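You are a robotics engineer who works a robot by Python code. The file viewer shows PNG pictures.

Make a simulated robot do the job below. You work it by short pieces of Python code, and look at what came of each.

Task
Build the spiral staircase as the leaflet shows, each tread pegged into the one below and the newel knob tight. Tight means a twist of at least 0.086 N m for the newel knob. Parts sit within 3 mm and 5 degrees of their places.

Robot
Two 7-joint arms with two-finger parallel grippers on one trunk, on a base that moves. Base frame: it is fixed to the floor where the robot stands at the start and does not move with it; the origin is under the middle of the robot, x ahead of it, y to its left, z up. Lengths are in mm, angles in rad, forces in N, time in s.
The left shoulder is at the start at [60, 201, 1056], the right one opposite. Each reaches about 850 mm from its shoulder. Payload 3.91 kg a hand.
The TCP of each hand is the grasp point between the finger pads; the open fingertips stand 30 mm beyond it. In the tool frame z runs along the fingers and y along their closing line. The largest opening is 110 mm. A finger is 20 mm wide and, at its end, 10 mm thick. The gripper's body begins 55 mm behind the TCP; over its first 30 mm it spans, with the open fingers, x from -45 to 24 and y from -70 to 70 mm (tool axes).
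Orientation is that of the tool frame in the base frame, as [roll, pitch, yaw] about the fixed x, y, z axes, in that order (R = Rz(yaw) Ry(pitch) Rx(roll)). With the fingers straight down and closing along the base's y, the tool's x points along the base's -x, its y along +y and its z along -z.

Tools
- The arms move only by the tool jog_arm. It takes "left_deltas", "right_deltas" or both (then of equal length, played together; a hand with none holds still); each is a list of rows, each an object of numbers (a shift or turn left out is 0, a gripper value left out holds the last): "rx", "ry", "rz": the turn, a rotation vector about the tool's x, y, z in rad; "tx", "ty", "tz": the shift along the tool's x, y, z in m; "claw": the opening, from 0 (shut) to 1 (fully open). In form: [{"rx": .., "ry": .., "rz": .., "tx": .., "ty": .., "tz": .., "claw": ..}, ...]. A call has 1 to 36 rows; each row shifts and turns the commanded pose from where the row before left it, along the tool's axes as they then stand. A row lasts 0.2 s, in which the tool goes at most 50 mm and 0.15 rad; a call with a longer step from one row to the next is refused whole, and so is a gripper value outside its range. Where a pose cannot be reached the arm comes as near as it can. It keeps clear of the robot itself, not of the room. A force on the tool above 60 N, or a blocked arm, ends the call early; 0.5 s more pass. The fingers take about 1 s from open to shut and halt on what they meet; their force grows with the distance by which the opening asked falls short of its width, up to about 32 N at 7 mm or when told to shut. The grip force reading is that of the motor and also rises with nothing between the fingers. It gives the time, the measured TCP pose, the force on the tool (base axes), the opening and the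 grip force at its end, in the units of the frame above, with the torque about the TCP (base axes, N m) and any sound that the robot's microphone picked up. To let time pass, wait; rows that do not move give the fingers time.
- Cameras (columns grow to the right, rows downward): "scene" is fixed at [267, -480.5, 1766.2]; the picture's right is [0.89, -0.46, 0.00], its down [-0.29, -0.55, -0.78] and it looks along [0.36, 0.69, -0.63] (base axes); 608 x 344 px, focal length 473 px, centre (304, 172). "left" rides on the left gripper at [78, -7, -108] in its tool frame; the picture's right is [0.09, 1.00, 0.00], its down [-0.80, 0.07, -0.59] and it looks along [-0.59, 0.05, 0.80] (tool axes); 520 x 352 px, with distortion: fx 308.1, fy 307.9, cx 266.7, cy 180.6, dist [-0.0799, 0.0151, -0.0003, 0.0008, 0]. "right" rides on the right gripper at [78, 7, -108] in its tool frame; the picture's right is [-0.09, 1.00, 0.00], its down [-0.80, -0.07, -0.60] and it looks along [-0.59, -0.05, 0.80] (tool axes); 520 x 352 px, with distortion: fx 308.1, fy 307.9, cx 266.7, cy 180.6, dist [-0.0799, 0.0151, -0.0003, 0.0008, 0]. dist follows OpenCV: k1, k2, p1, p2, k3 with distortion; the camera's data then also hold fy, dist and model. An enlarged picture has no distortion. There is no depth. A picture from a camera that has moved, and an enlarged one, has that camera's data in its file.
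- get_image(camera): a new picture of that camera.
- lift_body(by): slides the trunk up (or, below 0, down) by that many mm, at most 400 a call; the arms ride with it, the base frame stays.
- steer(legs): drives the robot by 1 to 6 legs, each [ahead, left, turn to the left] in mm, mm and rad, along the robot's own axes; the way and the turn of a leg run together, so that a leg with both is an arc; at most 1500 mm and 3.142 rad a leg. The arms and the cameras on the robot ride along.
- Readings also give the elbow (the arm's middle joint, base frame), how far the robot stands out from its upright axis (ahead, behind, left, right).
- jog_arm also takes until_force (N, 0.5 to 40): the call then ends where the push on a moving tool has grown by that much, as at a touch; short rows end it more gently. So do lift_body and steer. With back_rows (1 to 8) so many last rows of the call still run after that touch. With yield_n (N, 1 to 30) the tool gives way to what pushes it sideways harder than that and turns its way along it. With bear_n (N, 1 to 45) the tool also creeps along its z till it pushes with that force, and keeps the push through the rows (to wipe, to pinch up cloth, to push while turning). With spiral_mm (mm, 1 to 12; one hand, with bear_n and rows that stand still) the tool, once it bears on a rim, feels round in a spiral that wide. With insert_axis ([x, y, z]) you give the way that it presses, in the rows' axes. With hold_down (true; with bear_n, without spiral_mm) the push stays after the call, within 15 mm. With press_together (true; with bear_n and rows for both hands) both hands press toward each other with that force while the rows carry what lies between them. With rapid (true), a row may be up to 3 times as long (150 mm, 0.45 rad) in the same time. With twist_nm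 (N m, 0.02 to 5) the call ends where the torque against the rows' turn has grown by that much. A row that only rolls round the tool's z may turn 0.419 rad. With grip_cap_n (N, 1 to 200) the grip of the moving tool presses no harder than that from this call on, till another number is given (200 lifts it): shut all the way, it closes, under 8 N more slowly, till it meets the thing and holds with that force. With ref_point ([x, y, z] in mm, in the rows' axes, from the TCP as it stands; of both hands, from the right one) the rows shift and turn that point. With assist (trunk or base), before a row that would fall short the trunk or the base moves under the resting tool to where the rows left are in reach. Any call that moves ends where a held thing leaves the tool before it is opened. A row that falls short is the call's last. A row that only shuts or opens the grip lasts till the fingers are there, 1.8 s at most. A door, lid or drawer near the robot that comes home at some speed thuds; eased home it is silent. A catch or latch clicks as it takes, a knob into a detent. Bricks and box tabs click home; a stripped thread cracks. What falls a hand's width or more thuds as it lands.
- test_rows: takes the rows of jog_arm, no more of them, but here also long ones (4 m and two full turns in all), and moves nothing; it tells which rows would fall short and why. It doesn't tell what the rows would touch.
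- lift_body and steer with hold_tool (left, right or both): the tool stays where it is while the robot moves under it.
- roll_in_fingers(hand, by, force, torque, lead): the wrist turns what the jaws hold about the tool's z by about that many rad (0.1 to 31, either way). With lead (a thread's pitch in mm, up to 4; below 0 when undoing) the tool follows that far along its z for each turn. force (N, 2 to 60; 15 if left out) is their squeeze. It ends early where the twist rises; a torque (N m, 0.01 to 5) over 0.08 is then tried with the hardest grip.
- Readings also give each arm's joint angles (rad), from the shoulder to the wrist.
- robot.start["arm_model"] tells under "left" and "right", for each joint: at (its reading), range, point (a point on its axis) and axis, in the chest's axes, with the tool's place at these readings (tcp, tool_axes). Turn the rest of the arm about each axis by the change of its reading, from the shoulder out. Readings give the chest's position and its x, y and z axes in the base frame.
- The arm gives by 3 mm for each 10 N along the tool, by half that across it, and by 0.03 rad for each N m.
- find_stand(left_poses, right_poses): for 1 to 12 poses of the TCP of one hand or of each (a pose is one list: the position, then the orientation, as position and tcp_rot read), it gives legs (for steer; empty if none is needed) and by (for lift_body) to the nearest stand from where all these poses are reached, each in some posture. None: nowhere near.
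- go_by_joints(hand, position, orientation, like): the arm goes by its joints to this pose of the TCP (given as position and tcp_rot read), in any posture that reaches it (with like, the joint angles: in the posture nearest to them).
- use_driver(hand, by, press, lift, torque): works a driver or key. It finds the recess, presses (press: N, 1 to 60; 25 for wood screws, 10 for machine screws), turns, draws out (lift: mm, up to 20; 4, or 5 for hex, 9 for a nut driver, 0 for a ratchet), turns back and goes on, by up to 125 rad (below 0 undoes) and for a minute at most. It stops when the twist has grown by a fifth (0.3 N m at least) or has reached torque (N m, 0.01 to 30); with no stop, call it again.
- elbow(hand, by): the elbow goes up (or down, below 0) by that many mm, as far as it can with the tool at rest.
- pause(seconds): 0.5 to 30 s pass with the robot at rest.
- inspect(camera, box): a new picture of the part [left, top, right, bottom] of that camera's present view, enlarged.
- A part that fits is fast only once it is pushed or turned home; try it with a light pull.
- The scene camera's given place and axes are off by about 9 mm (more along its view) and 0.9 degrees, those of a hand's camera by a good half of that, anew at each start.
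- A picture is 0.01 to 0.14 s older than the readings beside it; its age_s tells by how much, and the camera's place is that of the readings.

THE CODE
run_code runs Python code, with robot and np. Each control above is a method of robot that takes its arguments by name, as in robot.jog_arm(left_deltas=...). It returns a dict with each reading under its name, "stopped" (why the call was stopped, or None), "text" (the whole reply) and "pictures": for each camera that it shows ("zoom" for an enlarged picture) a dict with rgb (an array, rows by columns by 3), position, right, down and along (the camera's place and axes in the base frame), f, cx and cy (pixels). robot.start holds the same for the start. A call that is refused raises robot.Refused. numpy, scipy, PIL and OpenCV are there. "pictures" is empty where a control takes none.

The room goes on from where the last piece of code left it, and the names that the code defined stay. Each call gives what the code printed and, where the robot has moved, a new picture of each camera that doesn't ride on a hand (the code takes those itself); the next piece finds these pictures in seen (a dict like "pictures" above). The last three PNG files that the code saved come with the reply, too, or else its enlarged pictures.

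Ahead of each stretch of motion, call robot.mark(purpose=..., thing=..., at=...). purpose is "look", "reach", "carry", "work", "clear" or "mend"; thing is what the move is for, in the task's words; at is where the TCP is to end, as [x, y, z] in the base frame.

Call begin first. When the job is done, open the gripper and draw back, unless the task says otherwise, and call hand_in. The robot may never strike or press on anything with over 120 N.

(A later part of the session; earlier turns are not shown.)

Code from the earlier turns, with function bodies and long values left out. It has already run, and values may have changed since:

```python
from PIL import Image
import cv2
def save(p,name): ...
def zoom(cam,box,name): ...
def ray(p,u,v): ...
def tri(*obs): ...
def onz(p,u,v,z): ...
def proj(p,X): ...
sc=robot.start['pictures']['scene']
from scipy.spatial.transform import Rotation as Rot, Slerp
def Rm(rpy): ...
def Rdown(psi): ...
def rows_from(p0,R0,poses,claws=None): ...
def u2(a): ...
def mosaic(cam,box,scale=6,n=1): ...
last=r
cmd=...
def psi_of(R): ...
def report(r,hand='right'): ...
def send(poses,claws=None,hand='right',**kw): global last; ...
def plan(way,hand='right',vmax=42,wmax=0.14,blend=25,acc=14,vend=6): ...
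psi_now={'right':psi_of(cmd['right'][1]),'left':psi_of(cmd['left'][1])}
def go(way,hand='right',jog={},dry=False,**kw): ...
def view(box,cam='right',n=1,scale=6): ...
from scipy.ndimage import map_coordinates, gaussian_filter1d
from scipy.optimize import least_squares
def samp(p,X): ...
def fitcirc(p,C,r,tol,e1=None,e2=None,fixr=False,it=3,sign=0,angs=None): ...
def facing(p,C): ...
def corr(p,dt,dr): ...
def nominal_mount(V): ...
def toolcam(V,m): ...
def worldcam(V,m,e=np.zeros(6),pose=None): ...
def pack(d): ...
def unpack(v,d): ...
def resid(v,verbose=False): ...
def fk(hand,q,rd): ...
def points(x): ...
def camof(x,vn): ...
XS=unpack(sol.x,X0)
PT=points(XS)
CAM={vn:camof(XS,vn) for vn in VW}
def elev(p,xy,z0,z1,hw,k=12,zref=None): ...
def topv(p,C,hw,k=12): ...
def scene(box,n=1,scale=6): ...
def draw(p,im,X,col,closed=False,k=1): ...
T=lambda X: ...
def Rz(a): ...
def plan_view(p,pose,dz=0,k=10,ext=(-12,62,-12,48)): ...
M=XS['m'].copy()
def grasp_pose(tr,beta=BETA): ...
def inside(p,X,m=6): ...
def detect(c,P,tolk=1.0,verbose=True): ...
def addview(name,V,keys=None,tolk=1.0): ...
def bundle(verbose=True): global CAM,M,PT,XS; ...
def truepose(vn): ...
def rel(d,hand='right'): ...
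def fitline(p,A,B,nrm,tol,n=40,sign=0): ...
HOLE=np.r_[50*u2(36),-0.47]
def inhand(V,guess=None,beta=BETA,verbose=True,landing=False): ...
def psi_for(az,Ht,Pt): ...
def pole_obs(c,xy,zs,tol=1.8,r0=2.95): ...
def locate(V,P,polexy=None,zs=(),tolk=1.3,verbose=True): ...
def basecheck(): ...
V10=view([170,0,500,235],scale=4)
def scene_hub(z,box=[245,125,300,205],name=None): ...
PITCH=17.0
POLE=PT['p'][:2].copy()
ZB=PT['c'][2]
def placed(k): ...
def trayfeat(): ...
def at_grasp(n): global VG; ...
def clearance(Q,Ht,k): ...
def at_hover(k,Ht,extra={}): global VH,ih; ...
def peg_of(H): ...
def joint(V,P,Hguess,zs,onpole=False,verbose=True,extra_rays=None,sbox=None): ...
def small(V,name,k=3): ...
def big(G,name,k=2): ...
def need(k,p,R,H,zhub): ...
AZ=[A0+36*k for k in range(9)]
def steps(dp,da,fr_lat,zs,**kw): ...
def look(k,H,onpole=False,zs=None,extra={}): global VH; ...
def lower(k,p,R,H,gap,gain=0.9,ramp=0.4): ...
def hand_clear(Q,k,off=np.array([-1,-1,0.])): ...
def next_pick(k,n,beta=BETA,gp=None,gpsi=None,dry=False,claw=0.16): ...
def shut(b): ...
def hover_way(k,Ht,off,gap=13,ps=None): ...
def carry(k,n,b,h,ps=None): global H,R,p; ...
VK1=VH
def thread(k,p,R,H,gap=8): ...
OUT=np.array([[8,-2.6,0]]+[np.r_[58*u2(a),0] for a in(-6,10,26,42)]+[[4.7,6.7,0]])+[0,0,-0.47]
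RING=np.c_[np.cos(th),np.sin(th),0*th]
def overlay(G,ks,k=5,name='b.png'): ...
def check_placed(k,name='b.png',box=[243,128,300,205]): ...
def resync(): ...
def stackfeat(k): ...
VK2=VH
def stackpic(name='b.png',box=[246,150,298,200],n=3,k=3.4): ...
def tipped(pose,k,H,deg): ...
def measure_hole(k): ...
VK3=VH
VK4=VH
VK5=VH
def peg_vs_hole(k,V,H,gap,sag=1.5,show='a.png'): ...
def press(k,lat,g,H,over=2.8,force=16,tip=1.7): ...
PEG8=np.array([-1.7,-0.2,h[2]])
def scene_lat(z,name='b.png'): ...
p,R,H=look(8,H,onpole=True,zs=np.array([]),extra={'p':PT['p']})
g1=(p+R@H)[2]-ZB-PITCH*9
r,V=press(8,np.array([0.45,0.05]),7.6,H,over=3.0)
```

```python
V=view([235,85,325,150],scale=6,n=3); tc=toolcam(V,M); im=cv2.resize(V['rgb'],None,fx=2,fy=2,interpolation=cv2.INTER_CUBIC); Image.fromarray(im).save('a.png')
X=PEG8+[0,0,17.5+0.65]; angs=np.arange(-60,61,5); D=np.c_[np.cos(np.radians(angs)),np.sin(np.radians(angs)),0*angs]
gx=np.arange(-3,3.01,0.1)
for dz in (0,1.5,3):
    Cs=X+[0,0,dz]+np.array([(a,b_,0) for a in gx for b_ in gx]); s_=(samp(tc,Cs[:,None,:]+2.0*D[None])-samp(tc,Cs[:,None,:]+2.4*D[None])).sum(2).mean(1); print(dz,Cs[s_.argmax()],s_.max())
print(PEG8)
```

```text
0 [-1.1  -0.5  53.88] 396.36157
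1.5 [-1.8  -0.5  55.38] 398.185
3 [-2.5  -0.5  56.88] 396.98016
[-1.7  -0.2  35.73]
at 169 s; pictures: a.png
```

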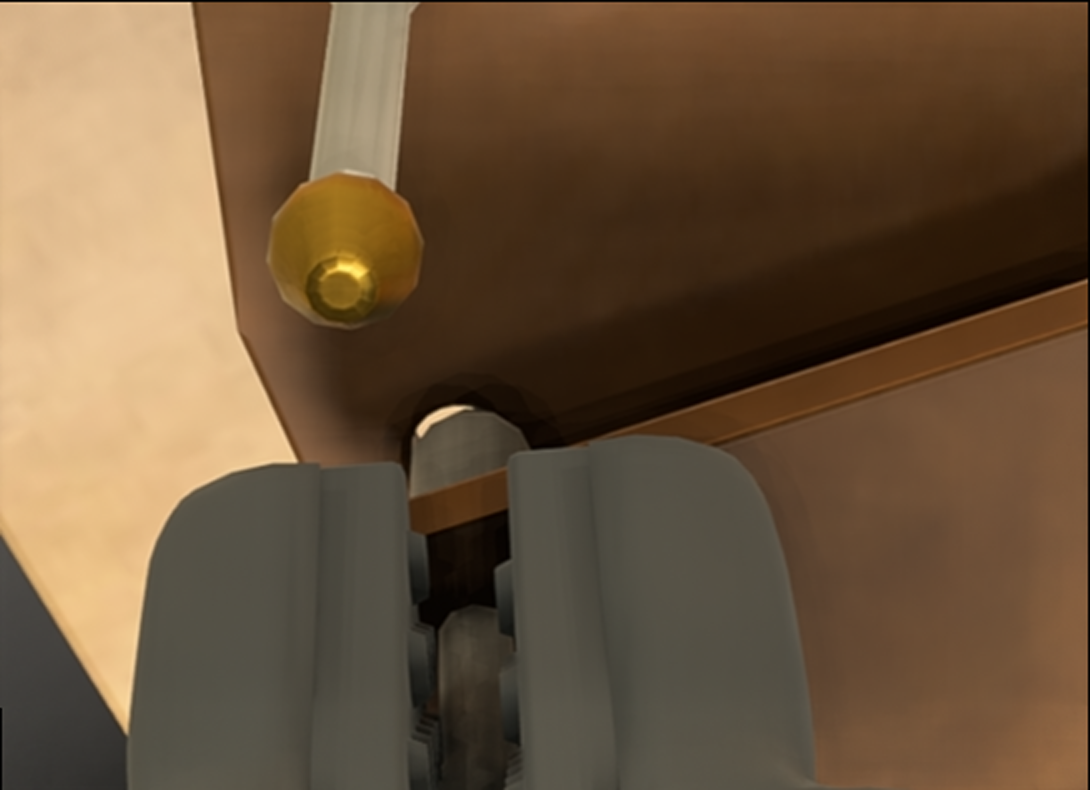

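```python
VW8=view([170,0,440,235],scale=5,n=2)
def fit_lower(V,Hl,gap,name):
    tc=toolcam(V,M); d=PEG8-Hl; d[2]=0; ex=d/np.linalg.norm(d); ez=np.array([0,0,-1.]); R8=np.stack([ex,np.cross(ez,ex),ez],1); R7=R8@Rz(-36); c7=Hl+[0,0,17+gap]
    def T(x,X): return c7+x[3:]+np.array(X)@(R7@Rot.from_rotvec(np.radians(x[:3])).as_matrix()).T
    x=np.array([-1,1.5,0,0,0,0.])
    segs=[((14,-3.02,-.47),(55,-5.87,-.47),'A'),(OUT[1]*.9+OUT[2]*.1,OUT[1]*.1+OUT[2]*.9,'o'),(OUT[2]*.9+OUT[3]*.1,OUT[2]*.1+OUT[3]*.9,'o'),(OUT[3]*.9+OUT[4]*.1,OUT[3]*.6+OUT[4]*.4,'o')]
    for it in range(3):
        obs=[]
        for A,B,t in segs[1:]:
            A=np.array(A,float);B=np.array(B,float);a,b_=T(x,A),T(x,B); n=np.cross(b_-a,[0,0,1.]);n/=np.linalg.norm(n); s_,q=fitline(tc,a,b_,n,1.5 if it==0 else 0.7)
            obs.append((A,B,proj(tc,a+s_[0]*n)[0],proj(tc,b_+s_[1]*n)[0]))
        X=T(x,[50,0,45]); best=max((fitcirc(tc,X+np.array([i,j,0]),2.55,0.5,*facing(tc,X),it=3,fixr=True) for i in(-1.5,-.5,.5,1.5) for j in (-1.5,-.5,.5,1.5)),key=lambda t:t[2]); bo=proj(tc,best[0])[0]
        def f(x):
            o=[(proj(tc,T(x,[50,0,45]))[0]-bo)/1.0,x[3:]/[.3,.3,.35]]
            for A,B,ua,ub in obs:
                pa,pb=proj(tc,np.array([T(x,A),T(x,B)])); n=np.array([-(ub-ua)[1],(ub-ua)[0]]);n/=np.linalg.norm(n); o.append([(pa-ua)@n/0.7,(pb-ub)@n/0.7])
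            return np.concatenate(o)
        s=least_squares(f,x); x=s.x
    print('rot',x[:3],'shift',x[3:],'ball q %.2f'%best[2],'res',s.fun.round(1),'\n hole (plate top)',T(x,HOLE),' nominal under peg',Hl+R8@[50,0,-17.47]+[0,0,gap])
    im=V['rgb'].copy(); draw(tc,im,T(x,OUT),(0,255,0)); draw(tc,im,T(x,HOLE+[0,0,-.65]+2.2*RING),(0,255,255),True); Image.fromarray(im[100:750,250:1100]).save(name)
fit_lower(VH,H,7.6,'a.png')
Hn=fitcirc(toolcam(VW8,M),H,7.96,2.5,sign=-1,it=5)[0]; fit_lower(VW8,Hn,0.0,'b.png')
```

```text
rot [-0.21  3.06  0.49] shift [ 0.38 -0.89  0.07] ball q 0.94 res [ 0.   0.   1.3 -3.   0.2 -0.8 -0.3  0.1 -0.1  0.1  0.1] 
 hole (plate top) [-1.67 -0.68 63.33]  nominal under peg [-1.64 -0.02 61.  ]
rot [-0.95  1.52  1.61] shift [ 0.32 -0.86  0.06] ball q 0.89 res [-0.  -0.   1.1 -2.9  0.2 -1.8  0.9  1.3 -1.4  0.6 -0.4] 
 hole (plate top) [-2.59 -0.22 55.02]  nominal under peg [-1.59  0.14 53.4 ]
at 169 s; pictures: a.png, b.png
```

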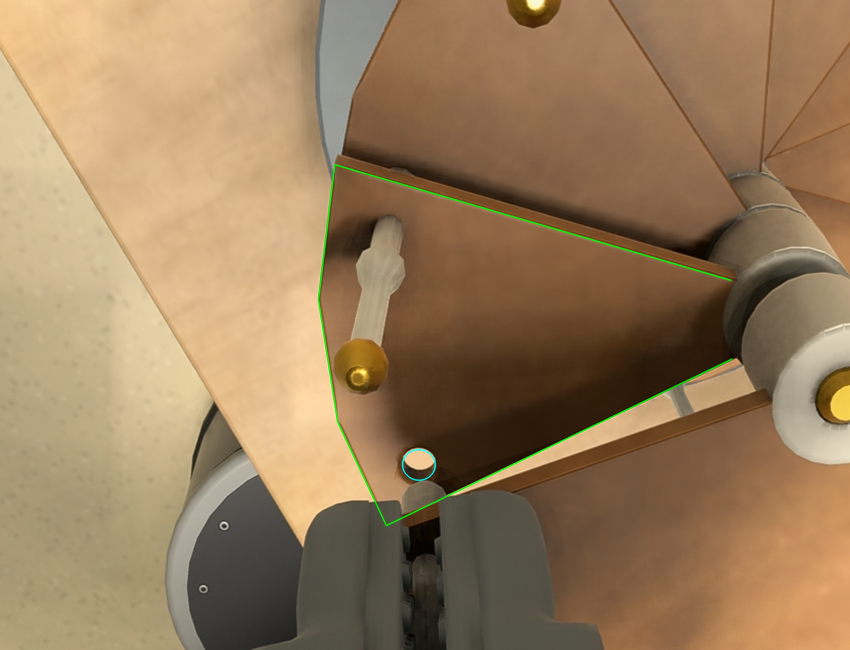

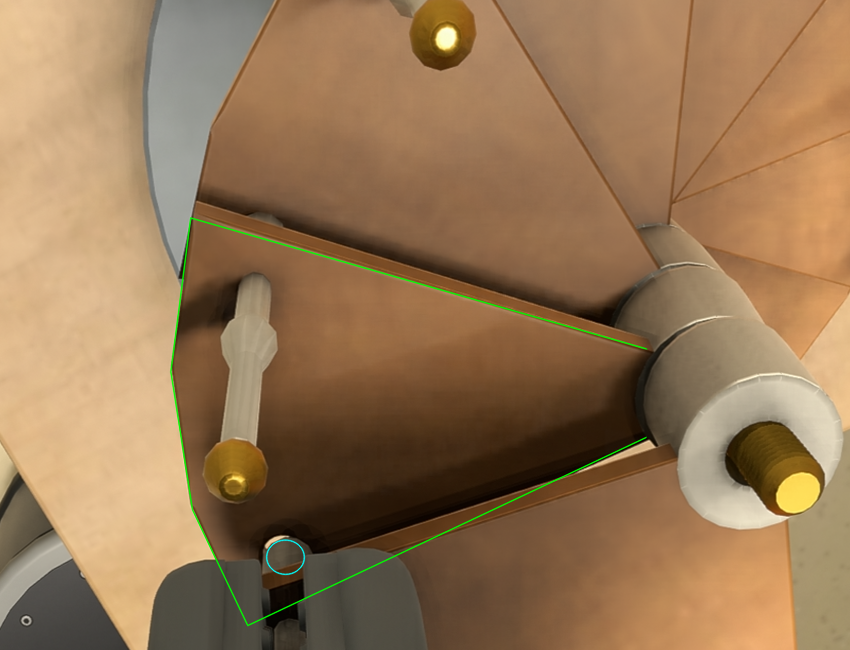

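```python
cams=[worldcam(V_,M,pose=V_['true']) for V_ in (VK1,VK2,VK3,VK4,VK5)]
K0=np.array([800,506.])
GK=scene([298,170,320,192],n=6)
ims=[elev(c_,K0,790,840,16,k=8,zref=800) for c_ in cams+[GK]]
Image.fromarray(np.hstack(ims)).save('a.png')
ims=[topv(c_,np.r_[K0,815],16,8) for c_ in cams+[GK]]; Image.fromarray(np.hstack(ims)).save('b.png')
im=elev(worldcam(V10,M,pose=V10['true']),POLE,PT['p'][2]-20,PT['p'][2]+6,5,k=30,zref=PT['p'][2]); im2=elev(CAM['V1'],POLE,PT['p'][2]-20,PT['p'][2]+6,5,k=30,zref=PT['p'][2]); Image.fromarray(np.hstack([im,im2])).save('c.png')
for i_ in (im,im2):
    s_=i_[260:640,130:200].astype(float).sum(2).mean(1); s_-=gaussian_filter1d(s_,25); F=np.abs(np.fft.rfft(s_*np.hanning(len(s_)),8192)); fr=np.fft.rfftfreq(8192,1/30); m=(fr>0.5)&(fr<3); print('pitch',1/fr[m][F[m].argmax()])
```

```text
pitch 1.0543114543114542
pitch 1.9931873479318736
at 169 s; pictures: a.png, b.png, c.png
```

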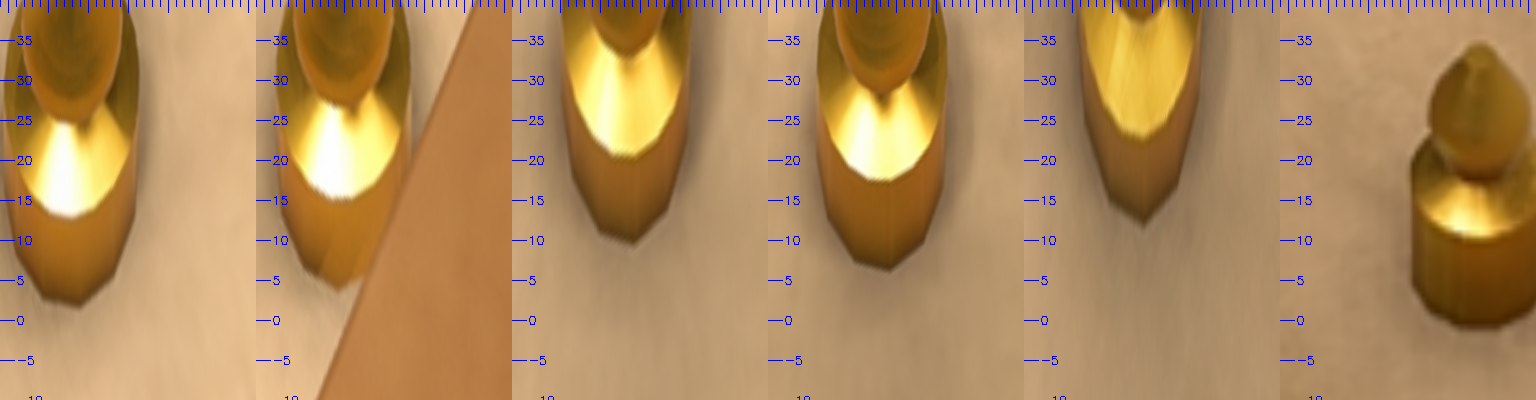

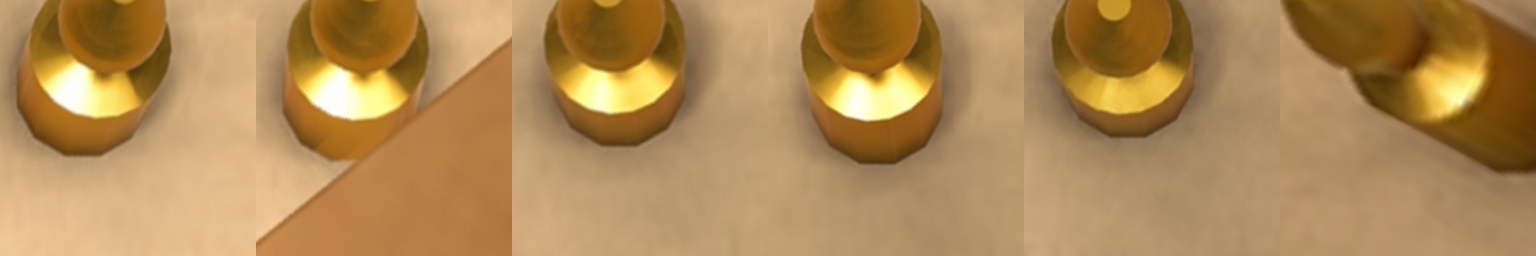

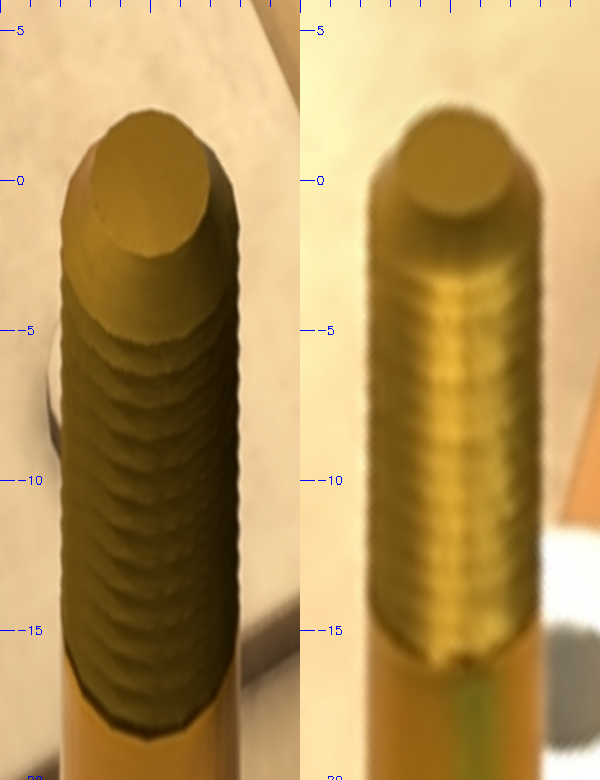

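```python
ims=[topv(c_,np.r_[808,504,830],14,10) for c_ in cams]; Image.fromarray(np.hstack(ims)).save('b.png')
obs=[]
for c_ in cams:
    cand=[]
    for dx in (-3,0,3):
        for dy in (-3,0,3):
            try: cand.append(fitcirc(c_,np.r_[808+dx,504+dy,831],1.8,1.0,it=3,fixr=True))
            except Exception: pass
    C,rr,q=max(cand,key=lambda t:t[2]); print(C,q); obs.append((c_,*proj(c_,C)[0]))
print(tri(*obs))
```

```text
[808.   501.64 831.  ] 0.5666666666666667
[808.13 500.86 831.  ] 0.45
[809.91 504.82 831.  ] 0.48333333333333334
[804.94 507.18 831.  ] 0.39166666666666666
[803.69 507.02 831.  ] 0.5083333333333333
(array([799.27, 504.89, 847.44]), [0.7126712823242308, 1.8797302490287635, 3.3124861003275314, 3.347197878577694, 1.2752890409863444])
at 169 s; pictures: b.png
```

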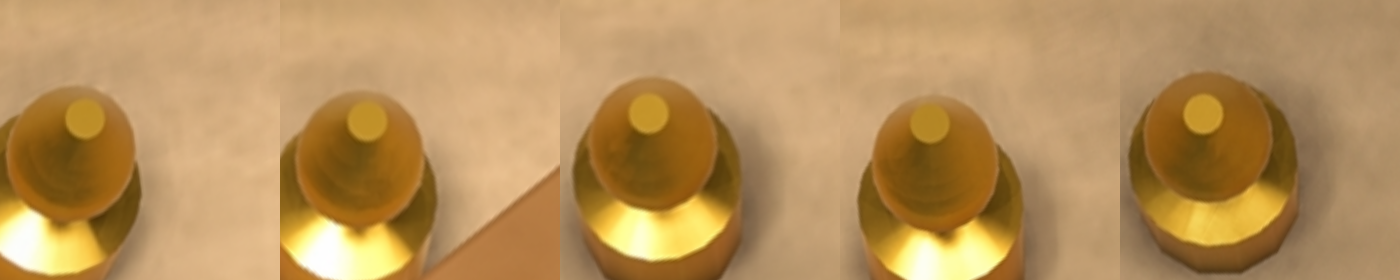

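```python
obs=[]
for c_,g_ in zip(cams,[(810.1,509.5),(809.9,509.3),(810.6,509.1),(809.6,509.0),(810.6,509.7)]):
    C,rr,q=fitcirc(c_,np.r_[g_,830],1.95,0.5,it=3); print(C,rr,q); obs.append((c_,*proj(c_,C)[0]))
KT,res=tri(*obs); print(KT,res)
im=elev(GK,KT[:2],792,840,16,k=14,zref=800); im2=elev(CAM['S0'],KT[:2],792,840,16,k=14,zref=800); Image.fromarray(np.hstack([im,im2,topv(cams[4],np.r_[KT[:2],803],24,14)])).save('a.png')
print('view slope',(GK['position'][2]-815)/np.linalg.norm(KT[:2]-GK['position'][:2]))
for n_,(u,v) in dict(l=(360,150),r=(795,630)).items(): print('leaflet foot',onz(CAM['S0'],u,v,802.5))
o_,d_=ray(corr(sc,XS['S0'][:3],XS['S0'][3:]/1000),342.3,79.5); print('leaflet top left, if y=630',o_+d_*(630-o_[1])/d_[1])
```

```text
[810.15 509.55 830.  ] 1.9564154900620225 1.0
[809.91 509.31 830.  ] 1.9848500667529487 1.0
[810.66 509.16 830.  ] 1.9745513373700136 1.0
[809.72 509.06 830.  ] 1.9524468432646844 0.95
[810.64 509.7  830.  ] 1.9741762720553893 1.0
[811.05 509.32 828.26] [0.12780521239214868, 0.2701294765141372, 0.3401796202428072, 0.30002199376578453, 0.5171917568368796]
view slope 0.8354236314825724
leaflet foot [842.35 629.22 802.5 ]
leaflet foot [852.79 212.74 802.5 ]
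leaflet top left, if y=630 [ 991.85  630.   1067.56]
at 169 s; pictures: a.png
```

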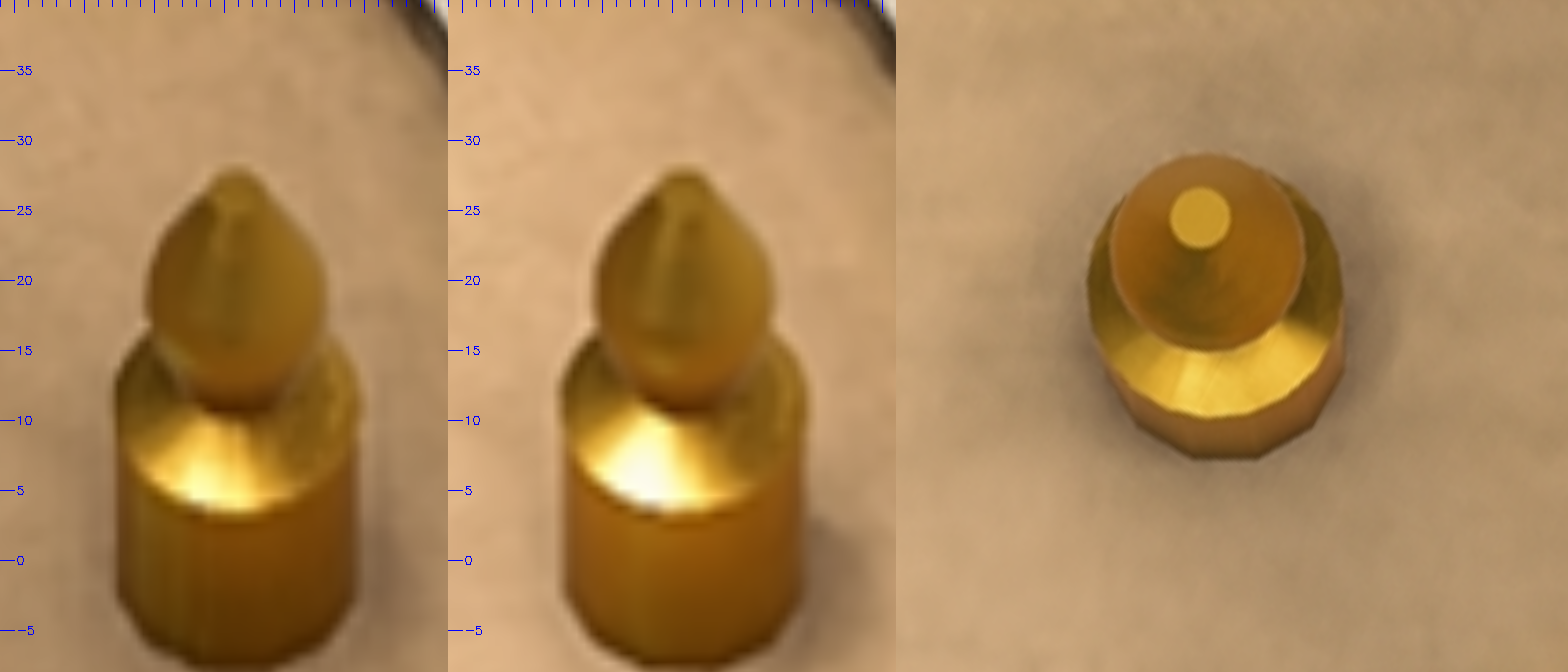

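```python
KN=np.array([811.7,509.2,799.7])
def obstacles():
    o=[(POLE,PT['p'][2],3)]
    for j in range(9):
        z=ZB+PITCH*(j+1)
        for a in ([0] if j<8 else [0,20,40]): o.append((POLE+51*u2(AZ[j]+a),z+49,3))
        for a in range(-6,43 if j<8 else 85,8): o.append((POLE+55*u2(AZ[j]+a),z,3.5))
    o+= [(POLE+63*u2(a),ZB,3) for a in range(0,360,10)]
    return o
def full_clear(Q,off=np.zeros(3),obs=None):
    obs=obs or obstacles(); O=np.array([np.r_[xy,z] for xy,z,_ in obs]); rr=np.array([r_ for _,_,r_ in obs]); best=(1e9,); bl=(1e9,)
    Qi=np.concatenate([np.linspace(a,b,4) for a,b in zip(Q[:-1],Q[1:])]) if len(Q)>1 else Q
    nL=np.array([-np.cos(np.radians(29.3)),-0.022,np.sin(np.radians(29.3))]); pL=np.array([845,509,802.5])
    for x in Qi:
        w=x[4]*55; R=Rdown(x[3]); c=x[:3]+off; t=(O-c)@R
        for bi,(x0,x1,y0,y1,zb) in enumerate([(-10,10,w,w+11,30),(-10,10,-w-11,-w,30),(-11,11,w,w+20,10),(-11,11,-w-20,-w,10),(-24,24,-58,58,-55),(-45,0,-18,18,-55),(70,112,-14,24,-94),(-36,36,-36,36,-95)]):
            dl=np.maximum(np.hypot(np.maximum(np.maximum(x0-t[:,0],t[:,0]-x1),0),np.maximum(np.maximum(y0-t[:,1],t[:,1]-y1),0))-rr,0); dd=np.hypot(dl,np.maximum(t[:,2]-zb,0)).min()
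            if dd<best[0]: best=(round(float(dd),1),'box',bi,x[:4])
            dL=((c+np.array([(a,b_,zb) for a in(x0,x1) for b_ in (y0,y1)])@R.T-pL)@nL).min()
            if dL<bl[0]: bl=(round(float(dL),1),'box',bi)
    return best,bl
for ps in (280,295,305,315,325,339):
    print(ps,full_clear(np.array([np.r_[KN[:2],1060,ps,0.25],np.r_[KN[:2],KN[2]+33,ps,0.25]])))
print(robot.test_rows(right_deltas=rows_from(*cmd['right'],[(cmd['right'][0]+[0,0,65],Rdown(339)),(np.r_[KN[:2],1060],Rdown(320)),(np.r_[KN[:2],930],Rdown(320)),(np.r_[KN[:2],832],Rdown(320)),(np.r_[KN[:2],1060],Rdown(320)),(np.r_[POLE,1060],Rdown(340)),(np.r_[POLE,1005],Rdown(340))]))['text'])
```

```text
280 ((4.4, 'box', 4, array([811.7, 509.2, 832.7, 280. ])), (6.5, 'box', 1))
295 ((9.6, 'box', 4, array([811.7, 509.2, 832.7, 295. ])), (5.9, 'box', 1))
305 ((16.8, 'box', 4, array([811.7, 509.2, 832.7, 305. ])), (6.3, 'box', 1))
315 ((19.6, 'box', 5, array([811.7, 509.2, 832.7, 315. ])), (7.5, 'box', 1))
325 ((18.7, 'box', 5, array([811.7, 509.2, 832.7, 325. ])), (4.0, 'box', 6))
339 ((21.3, 'box', 5, array([811.7, 509.2, 832.7, 339. ])), (-5.1, 'box', 6))
every row is in reach
at 169 s; pictures: scene
```

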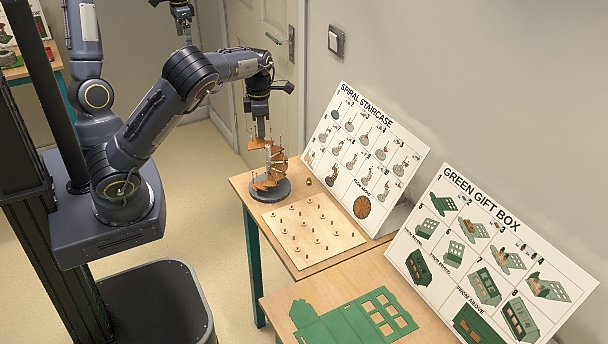

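```python
OFFK=np.array([-1.0,-0.8,0.8]); gk=KN+[0,0,34]; c0=cmd['right'][0].copy(); a0=psi_now['right']; PSK=308
way=[(np.r_[c0[:2],1072],a0,0.14),(np.r_[(gk-OFFK)[:2],1066],PSK,0.25),(gk-OFFK,PSK,0.25)]
kw=dict(blend=[18,22],vend=3,vmax=38); Q=plan(way,**kw); print(Q); cl=full_clear(Q[3:]); print(cl); assert cl[0][0]>10 and cl[1][0]>5
robot.mark(purpose='clear',thing='landing tread',at=way[0][0].tolist())
send([rel([0,0,0])],[0.13])
robot.mark(purpose='reach',thing='newel knob',at=gk.tolist())
r=go(way,**kw)
VN=view([200,80,350,235],scale=5); save(VN,'a.png'); G=stackpic(box=[240,120,320,205],k=1.7)
```

```text
[[ 694.49  591.98 1008.77  339.37    0.02]
 [ 694.49  591.98 1031.74  339.37    0.06]
 [ 697.98  589.56 1067.19  338.44    0.13]
 [ 726.52  569.76 1070.37  330.87    0.17]
 [ 755.69  549.53 1068.89  323.13    0.2 ]
 [ 784.86  529.3  1067.41  315.39    0.22]
 [ 810.95  511.21 1055.71  308.46    0.25]
 [ 812.7   510.   1019.33  308.      0.25]
 [ 812.7   510.    982.66  308.      0.25]
 [ 812.7   510.    945.99  308.      0.25]
 [ 812.7   510.    909.32  308.      0.25]
 [ 812.7   510.    874.01  308.      0.25]
 [ 812.7   510.    849.5   308.      0.25]
 [ 812.7   510.    835.79  308.      0.25]
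 [ 812.7   510.    832.9   308.      0.25]]
((19.6, 'box', 4, array([812.7 , 510.  , 844.93, 308.  ])), (5.8, 'box', 1))
t 169.9 stop None | pos [ 694.6  592.2 1002.1] psi 339.37 zax [ -2.13 -34.02] | meas-cmd [0.11 0.22 2.79] [-0.25  0.09 -0.01] | F [0.5, -0.5, -0.3] T [0.0, 0.02, -0.01] w 14.7 g 0.1 j7 -2.068
   >> right joints allow a turn about the tool's z of: [6.283, -1.047]
t 173.4 stop None | pos [812.5 510.5 832.5] psi 308.26 zax [ 2.01 -3.51] | meas-cmd [-0.2  0.5 -0.4] [-0.2  -0.11  0.26] | F [0.2, 0.8, 1.4] T [0.01, 0.01, -0.03] w 27.6 g 0.0 j7 -1.841
   >> right joints allow a turn about the tool's z of: [5.585, -1.222]
at 173 s; pictures: scene, a.png, b.png
```

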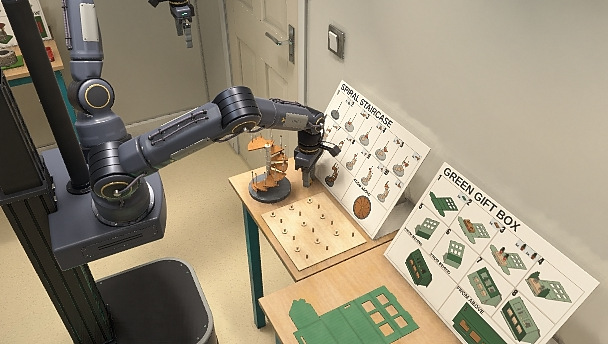

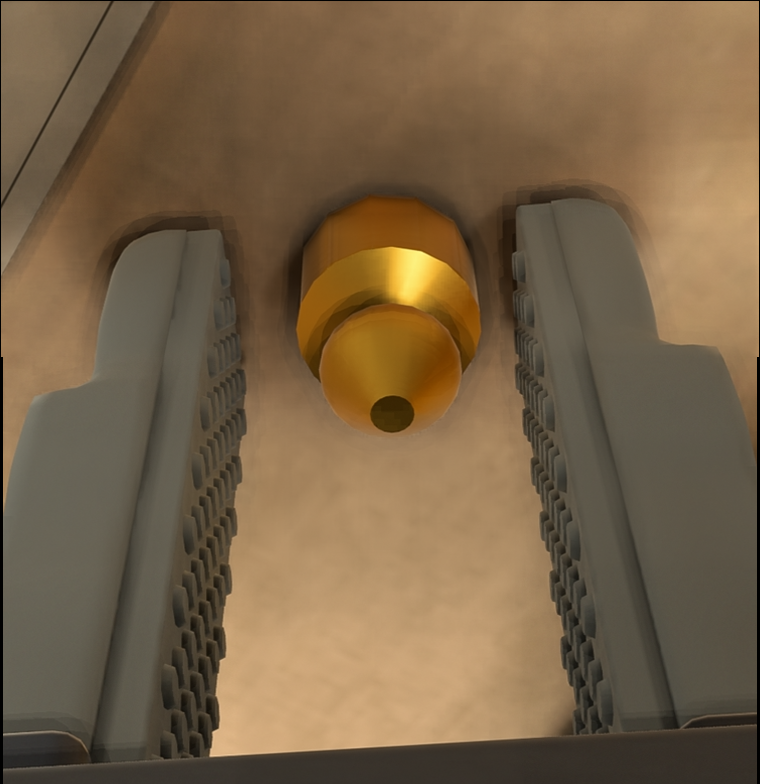

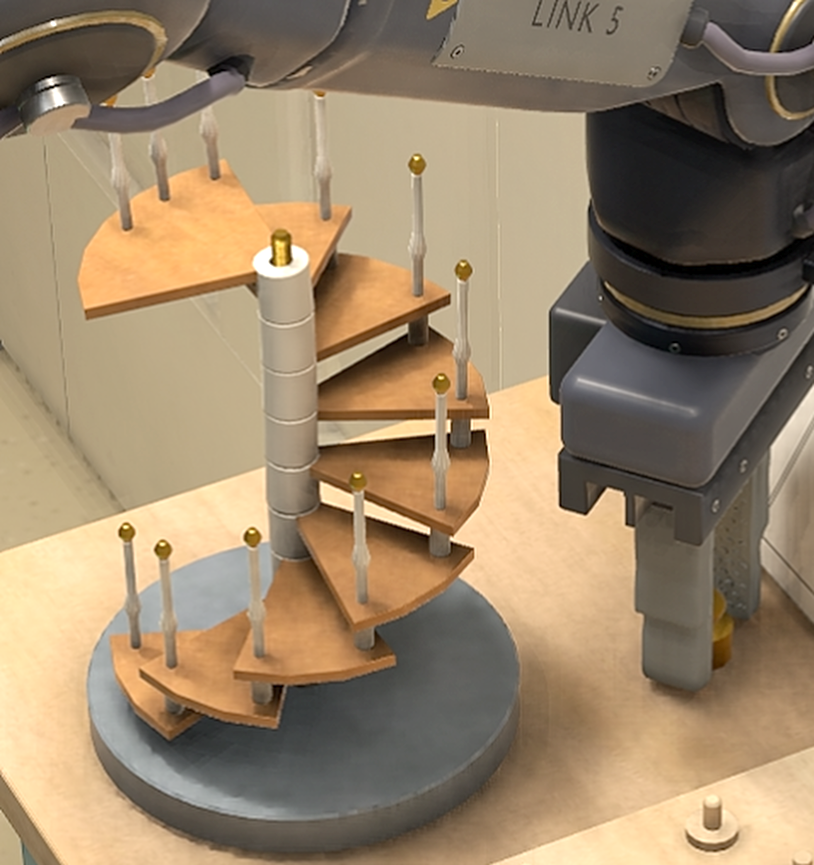

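```python
print(last['right_elbow'])
def knob_in_tool(V,zb,guess=(0,0),verbose=True):
    tc=toolcam(V,M); angs=np.arange(0,360,6); D=np.c_[np.cos(np.radians(angs)),np.sin(np.radians(angs)),0*angs]; gx=np.arange(-4,4.01,0.2)
    Cs=np.array([(guess[0]+a,guess[1]+b_,zb-27) for a in gx for b_ in gx]); s_=np.median(np.linalg.norm(samp(tc,Cs[:,None,:]+1.7*D[None])-samp(tc,Cs[:,None,:]+2.25*D[None]),axis=2),1)
    T_,r_,q_=fitcirc(tc,Cs[s_.argmax()],1.97,0.4,it=3)
    S_,rs,qs=fitcirc(tc,np.r_[T_[:2],zb-11],8.7,0.8,it=3,angs=np.arange(-100,101,3))
    B_,rb,qb=fitcirc(tc,np.r_[T_[:2],zb],8.6,0.8,it=3,angs=np.arange(-70,71,2),fixr=True)
    if verbose: print('tip',T_,'r %.2f q %.2f'%(r_,q_),'| shoulder',S_,'r %.2f q %.2f'%(rs,qs),'| foot',B_,'q %.2f'%qb)
    return T_,S_,B_
for zb in (31.3,32.3,33.3): T_,S_,B_=knob_in_tool(VN,zb)
p,R=VN['tcp']; print('from world',R.T@(KN-p))
G=scene([295,172,320,196],n=4); im=cv2.resize(G['rgb'],None,fx=5,fy=5,interpolation=cv2.INTER_LANCZOS4)
for s_ in (1,-1): draw(G,im,p+np.array([(10,s_*13.8,10),(10,s_*13.8,30),(-10,s_*13.8,30),(-10,s_*13.8,10)])@R.T,(0,255,0),False,5)
draw(G,im,KN+8.7*RING,(255,0,0),True,5); Image.fromarray(im).save('b.png')
```

```text
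[562.4, 406.5, 1197.0]
tip [3.5  1.28 4.3 ] r 1.93 q 1.00 | shoulder [ 2.68  1.29 20.3 ] r 8.85 q 0.96 | foot [ 2.86  1.4  31.3 ] q 0.68
tip [2.84 1.27 5.3 ] r 1.95 q 1.00 | shoulder [ 2.1   1.27 21.3 ] r 8.92 q 0.96 | foot [ 2.39  1.44 32.3 ] q 0.73
tip [2.19 1.25 6.3 ] r 1.96 q 1.00 | shoulder [ 1.52  1.26 22.3 ] r 8.99 q 0.94 | foot [ 1.93  1.43 33.3 ] q 0.72
from world [ 0.39  1.41 32.8 ]
at 173 s; pictures: b.png
```

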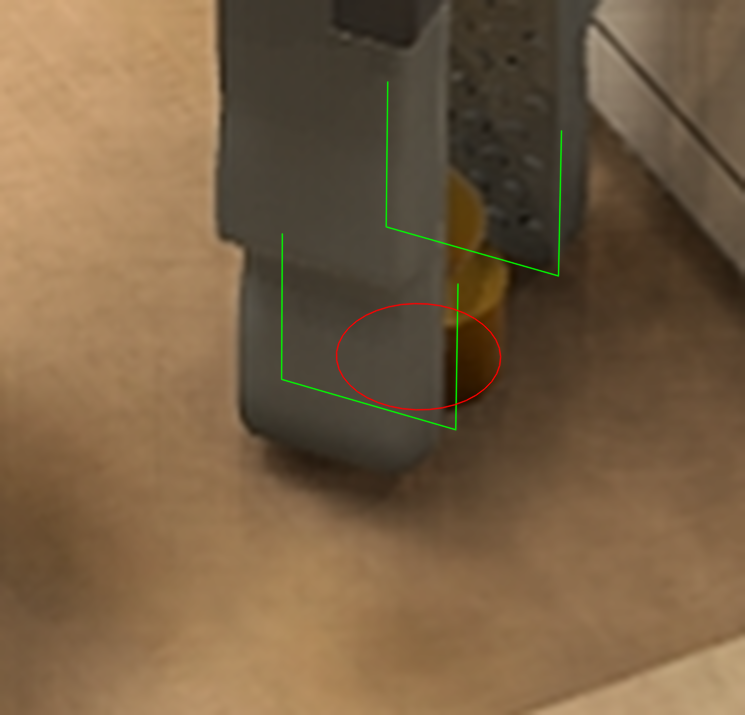

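```python
q=rel(cmd['right'][1]@[1.5,0.9,0]); r=send([q,q],[0.21,0.0])
VN2=view([200,80,350,235],scale=5); small(VN2,'a.png',2)
for zb in (32,33): T_,S_,B_=knob_in_tool(VN2,zb)
```

```text
t 174.0 stop None | pos [812.2 510.5 832. ] psi 308.26 zax [ 2.01 -3.51] | meas-cmd [-0.71  2.24 -0.9 ] [-0.2  -0.11  0.26] | F [0.5, 0.1, 0.1] T [0.0, -0.01, -0.02] w 16.2 g 32.1 j7 -1.845
   >> right joints allow a turn about the tool's z of: [5.585, -1.222]
tip [ 1.72 -0.03  5.  ] r 1.96 q 1.00 | shoulder [ 1.21 -0.09 21.  ] r 8.76 q 0.67 | foot [ 1.32  0.13 32.  ] q 0.65
tip [ 1.05 -0.06  6.  ] r 1.97 q 1.00 | shoulder [ 0.63 -0.12 22.  ] r 8.83 q 0.69 | foot [ 0.88  0.1  33.  ] q 0.62
at 174 s; pictures: scene, a.png
```

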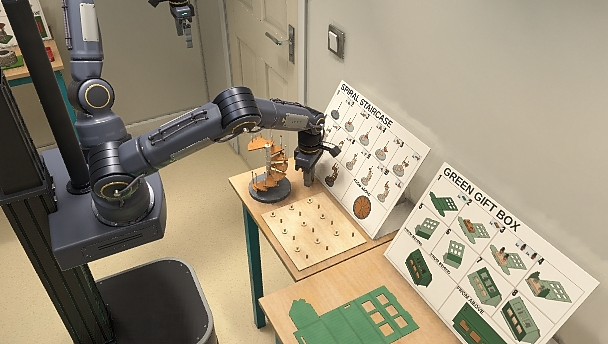

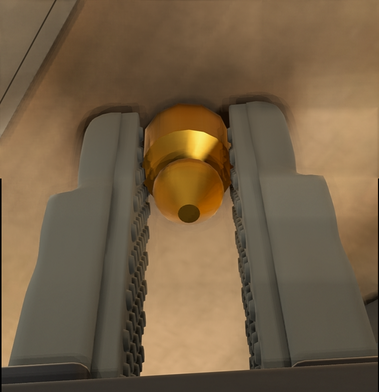

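```python
KB=np.array([1.0,0,32.5]); OFFP=np.array([-1.3,-0.3,0.8]); c0=cmd['right'][0].copy()
tgt=PT['p']+[0,0,9]-Rdown(PSK)@KB-OFFP
way=[(np.r_[c0[:2],1066],PSK,None),(np.r_[tgt[:2],1066],PSK,None),(tgt,PSK,None)]
kw=dict(blend=[25,22],vend=3,vmax=38,acc=12); Q=plan(way,**kw); Qc=Q.copy(); Qc[:,4]=0.16; Qc[:,2]-=2.5; print(Q,full_clear(Qc[1:-2]))
robot.mark(purpose='carry',thing='newel knob',at=np.r_[POLE,1008].tolist())
r=go(way,**kw)
VN3=view([150,0,420,235],scale=5); small(VN3,'a.png',2); T_,S_,B_=knob_in_tool(VN3,32.5,(1,0))
G=scene([256,122,282,156],n=5); big(G,'b.png',4)
```

```text
[[ 812.91  508.26  841.13  308.      0.  ]
 [ 812.91  508.26  861.1   308.      0.  ]
 [ 812.91  508.26  892.83  308.      0.  ]
 [ 812.91  508.26  930.05  308.      0.  ]
 [ 812.91  508.26  967.26  308.      0.  ]
 [ 812.91  508.26 1004.48  308.      0.  ]
 [ 812.89  508.27 1041.69  308.      0.  ]
 [ 791.36  514.15 1065.9   308.      0.  ]
 [ 755.46  523.95 1066.    308.      0.  ]
 [ 719.56  533.75 1066.    308.      0.  ]
 [ 693.07  540.98 1056.07  308.      0.  ]
 [ 690.75  541.62 1034.68  308.      0.  ]
 [ 690.75  541.62 1022.34  308.      0.  ]
 [ 690.75  541.62 1019.4   308.      0.  ]] ((22.9, 'box', 7, array([812.91, 508.26, 858.6 , 308.  ])), (21.7, 'box', 1))
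t 177.3 stop None | pos [ 689.4  540.  1020.1] psi 308.26 zax [ 2.01 -3.51] | meas-cmd [-1.35 -1.62  0.7 ] [-0.2  -0.11  0.26] | F [-0.4, -0.3, -0.5] T [-0.01, -0.03, 0.0] w 16.2 g 32.1 j7 -1.707
   >> right joints allow a turn about the tool's z of: [5.934, -1.396]
tip [ 1.4  -0.05  5.5 ] r 1.97 q 0.88 | shoulder [ 0.92 -0.06 21.5 ] r 8.80 q 0.72 | foot [ 1.4  -0.05 32.5 ] q 0.65
at 177 s; pictures: scene, a.png, b.png
```

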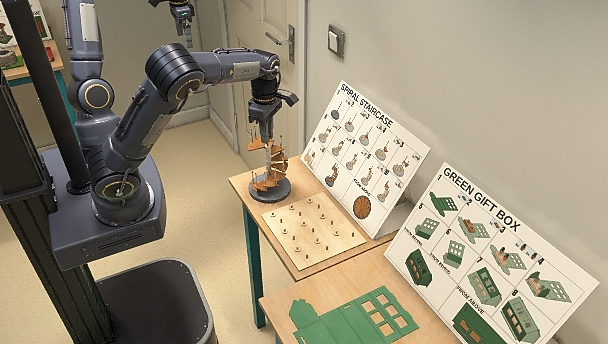

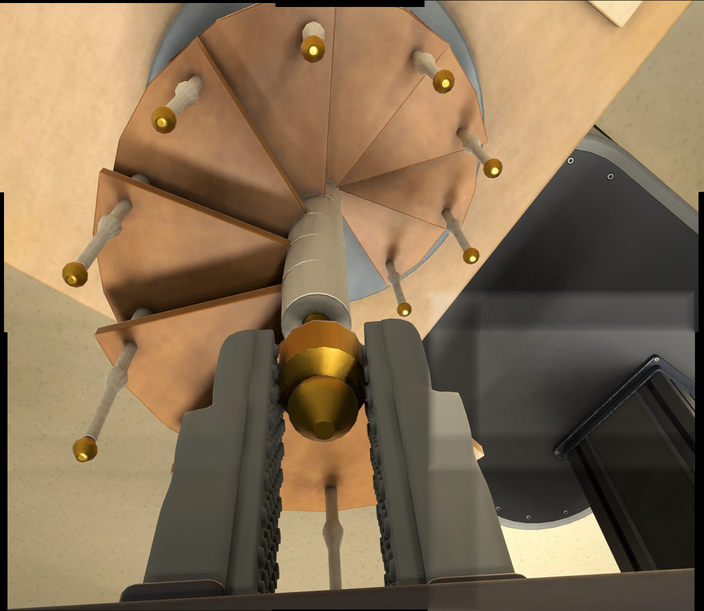

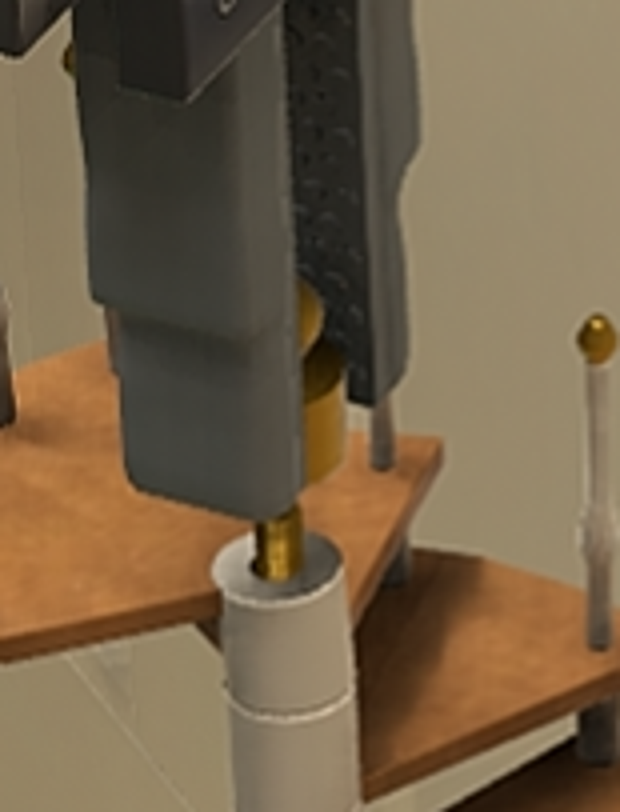

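```python
def knob_offset(V,G,zb=32.5,KBxy=(1.1,-0.05)):
    p,R=V['tcp']; zk=p[2]-0.5-zb
    d=np.r_[POLE-G['position'][:2],0];d/=np.linalg.norm(d);e=np.cross(d,[0,0,1.]); s=np.arange(-12,12,0.05)
    def edge(z0,z1,lo,hi):
        I=samp(G,np.r_[POLE,0]+s[None,:,None]*e+np.linspace(z0,z1,12)[:,None,None]*np.array([0,0,1.])).mean(0); g=np.linalg.norm(gaussian_filter1d(I,4,axis=0,order=1),axis=1); m=(s>lo)&(s<hi); return s[m][g[m].argmax()]
    kr=edge(zk+3,zk+9,6,11.5); print('scene: knob right edge %.2f (8.7 when centred); pole edges %.2f %.2f; right dir'%(kr,edge(970,973,-4.5,-2),edge(970,973,2,4.5)),e)
    tc=toolcam(V,M); zh=p[2]-0.5-968.6
    Hh,rh,qh=fitcirc(tc,np.array([KBxy[0],0,zh]),7.98,1.6,it=4,angs=np.arange(-95,96,3),fixr=True); Pp,rp,qp=fitcirc(tc,np.r_[Hh[:2],zh],3.0,0.7,it=3,angs=np.arange(-80,81,4),fixr=True)
    print('hand: hub',Hh,'q %.2f'%qh,'pole foot',Pp,'q %.2f'%qp)
    im=V['rgb'].copy(); u,v=proj(tc,Hh)[0].astype(int); cr=cv2.resize(im[v-110:v+110,u-120:u+120],None,fx=3,fy=3,interpolation=cv2.INTER_CUBIC); t2=dict(tc,cx=tc['cx']-(u-120),cy=tc['cy']-(v-110))
    draw(t2,cr,Hh+7.98*RING,(0,255,0),True,3); draw(t2,cr,Pp+3*RING,(0,255,255),True,3); draw(t2,cr,np.r_[KBxy,zb]+8.7*RING,(255,0,0),True,3)
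    Image.fromarray(cr).save('a.png'); Image.fromarray(elev(G,POLE,960,1015,14,k=12,zref=PT['p'][2])).save('b.png')
    print('knob - pole by hand camera (base)',(R@np.r_[np.array(KBxy)-Pp[:2],0])[:2],'tool',np.array(KBxy)-Pp[:2],'gap %.1f'%(zk-PT['p'][2]))
knob_offset(VN3,G)
```

```text
scene: knob right edge 9.00 (8.7 when centred); pole edges -3.05 2.70; right dir [ 0.92 -0.39  0.  ]
hand: hub [-0.44 -1.03 51.  ] q 0.95 pole foot [ 0.15 -1.13 51.  ] q 0.80
knob - pole by hand camera (base) [-0.26 -1.41] tool [0.95 1.08] gap 8.4
at 177 s; pictures: a.png, b.png
```

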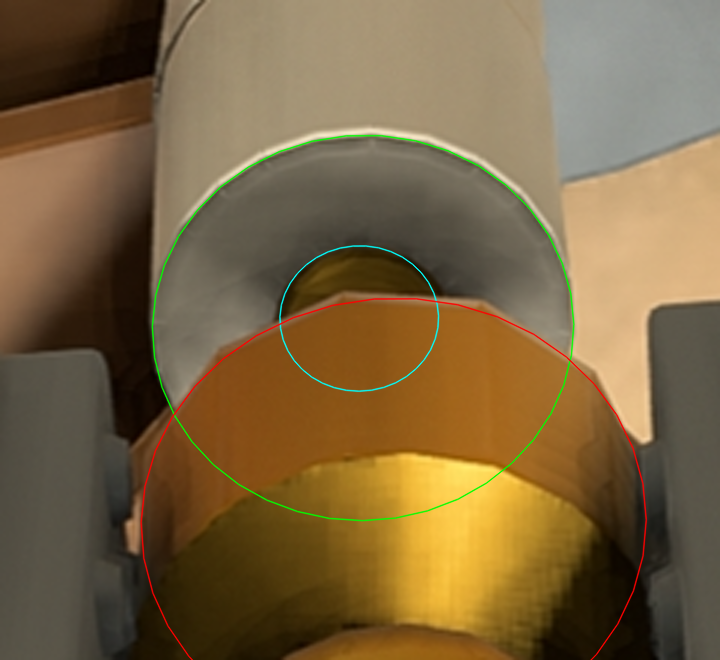

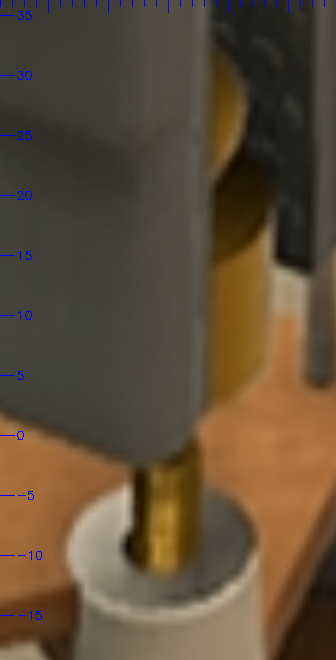

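```python
r=steps(np.array([0.15,0.95,0]),0,[0.8,1,1],[-2,-4.5,-6.2])
VN4=view([220,70,330,170],scale=5); G=scene([256,122,282,156],n=5); knob_offset(VN4,G)
```

```text
t 178.1 stop None | pos [ 689.9  542.2 1014.8] psi 308.26 zax [ 0.77 -1.94] | meas-cmd [-1.   -0.37  1.6 ] [-0.11 -0.04  0.26] | F [-0.2, -0.3, 0.0] T [0.0, 0.0, 0.02] w 16.2 g 31.6 j7 -1.7
   >> right joints allow a turn about the tool's z of: [5.934, -1.571]
scene: knob right edge 8.65 (8.7 when centred); pole edges -3.50 2.75; right dir [ 0.92 -0.39  0.  ]
hand: hub [ 0.48  0.74 45.7 ] q 0.89 pole foot [ 0.41  2.12 45.7 ] q 0.51
knob - pole by hand camera (base) [2.13 0.8 ] tool [ 0.69 -2.17] gap 3.1
at 178 s; pictures: scene, a.png, b.png
```

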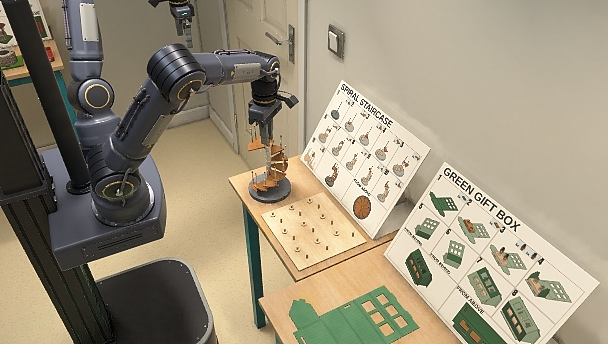

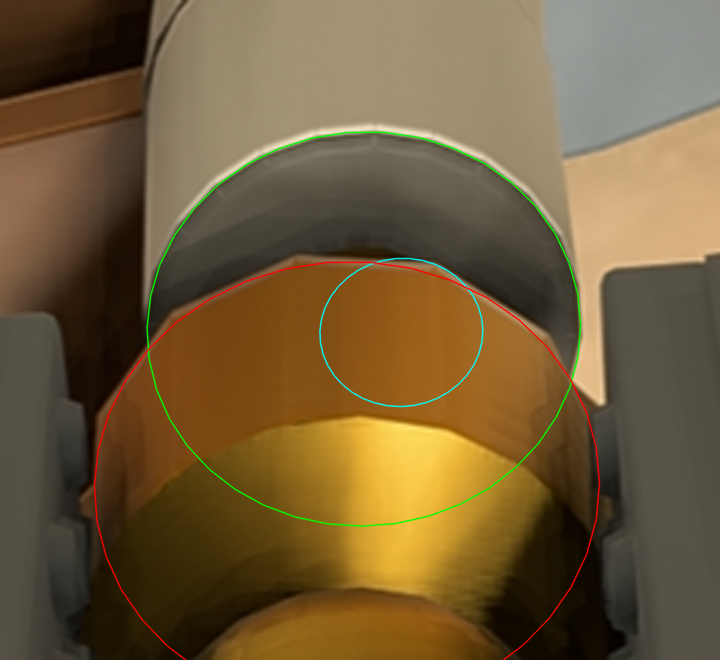

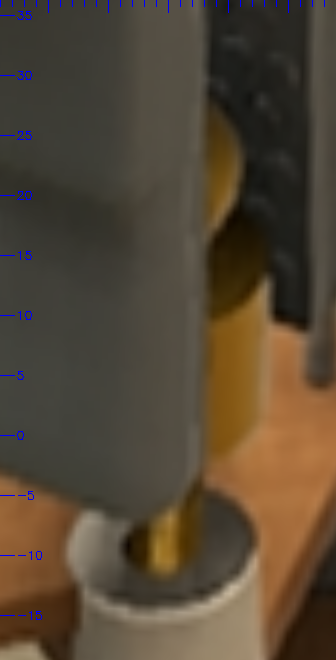

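```python
robot.mark(purpose='work',thing='newel knob',at=np.r_[POLE,1001].tolist())
c0=cmd['right'][0].copy()
r=steps(np.array([-0.25,-0.25,0]),0,np.ones(14),-np.arange(1,15)*1.0,until_force=4)
VN5=view([220,70,330,170],scale=5); G=scene([256,122,282,156],n=5); knob_offset(VN5,G); knob_in_tool(VN5,32.5,(1,0))
```

```text
t 180.5 stop stopped in row 9 (right hand): the force on the tool changed by as much as was asked; the commanded pose now lies on the row's line, as far along as the tool got | pos [ 690.1  543.9 1005.5] psi 308.26 zax [ 0.44 -4.75] | meas-cmd [-0.55  1.58  6.3 ] [-0.27 -0.02  0.26] | F [0.9, -1.9, 0.2] T [-0.05, 0.03, 0.03] w 16.2 g 31.9 j7 -1.693
   >> right joints allow a turn about the tool's z of: [5.934, -1.571]
   >> stopped in row 9 (right hand): the force on the tool changed by as much as was asked; the commanded pose now lies on the row's line, as far along as the tool got
scene: knob right edge 8.80 (8.7 when centred); pole edges -3.95 3.25; right dir [ 0.92 -0.39  0.  ]
hand: hub [ 0.17 -0.43 36.4 ] q 0.48 pole foot [-0.27 -1.16 36.4 ] q 0.49
knob - pole by hand camera (base) [-0.02 -1.77] tool [1.37 1.11] gap -6.2
tip [ 1.36 -0.05  5.5 ] r 1.97 q 0.89 | shoulder [ 0.96 -0.05 21.5 ] r 8.75 q 0.72 | foot [ 1.29 -0.28 32.5 ] q 0.75
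at 180 s; pictures: scene, a.png, b.png
```

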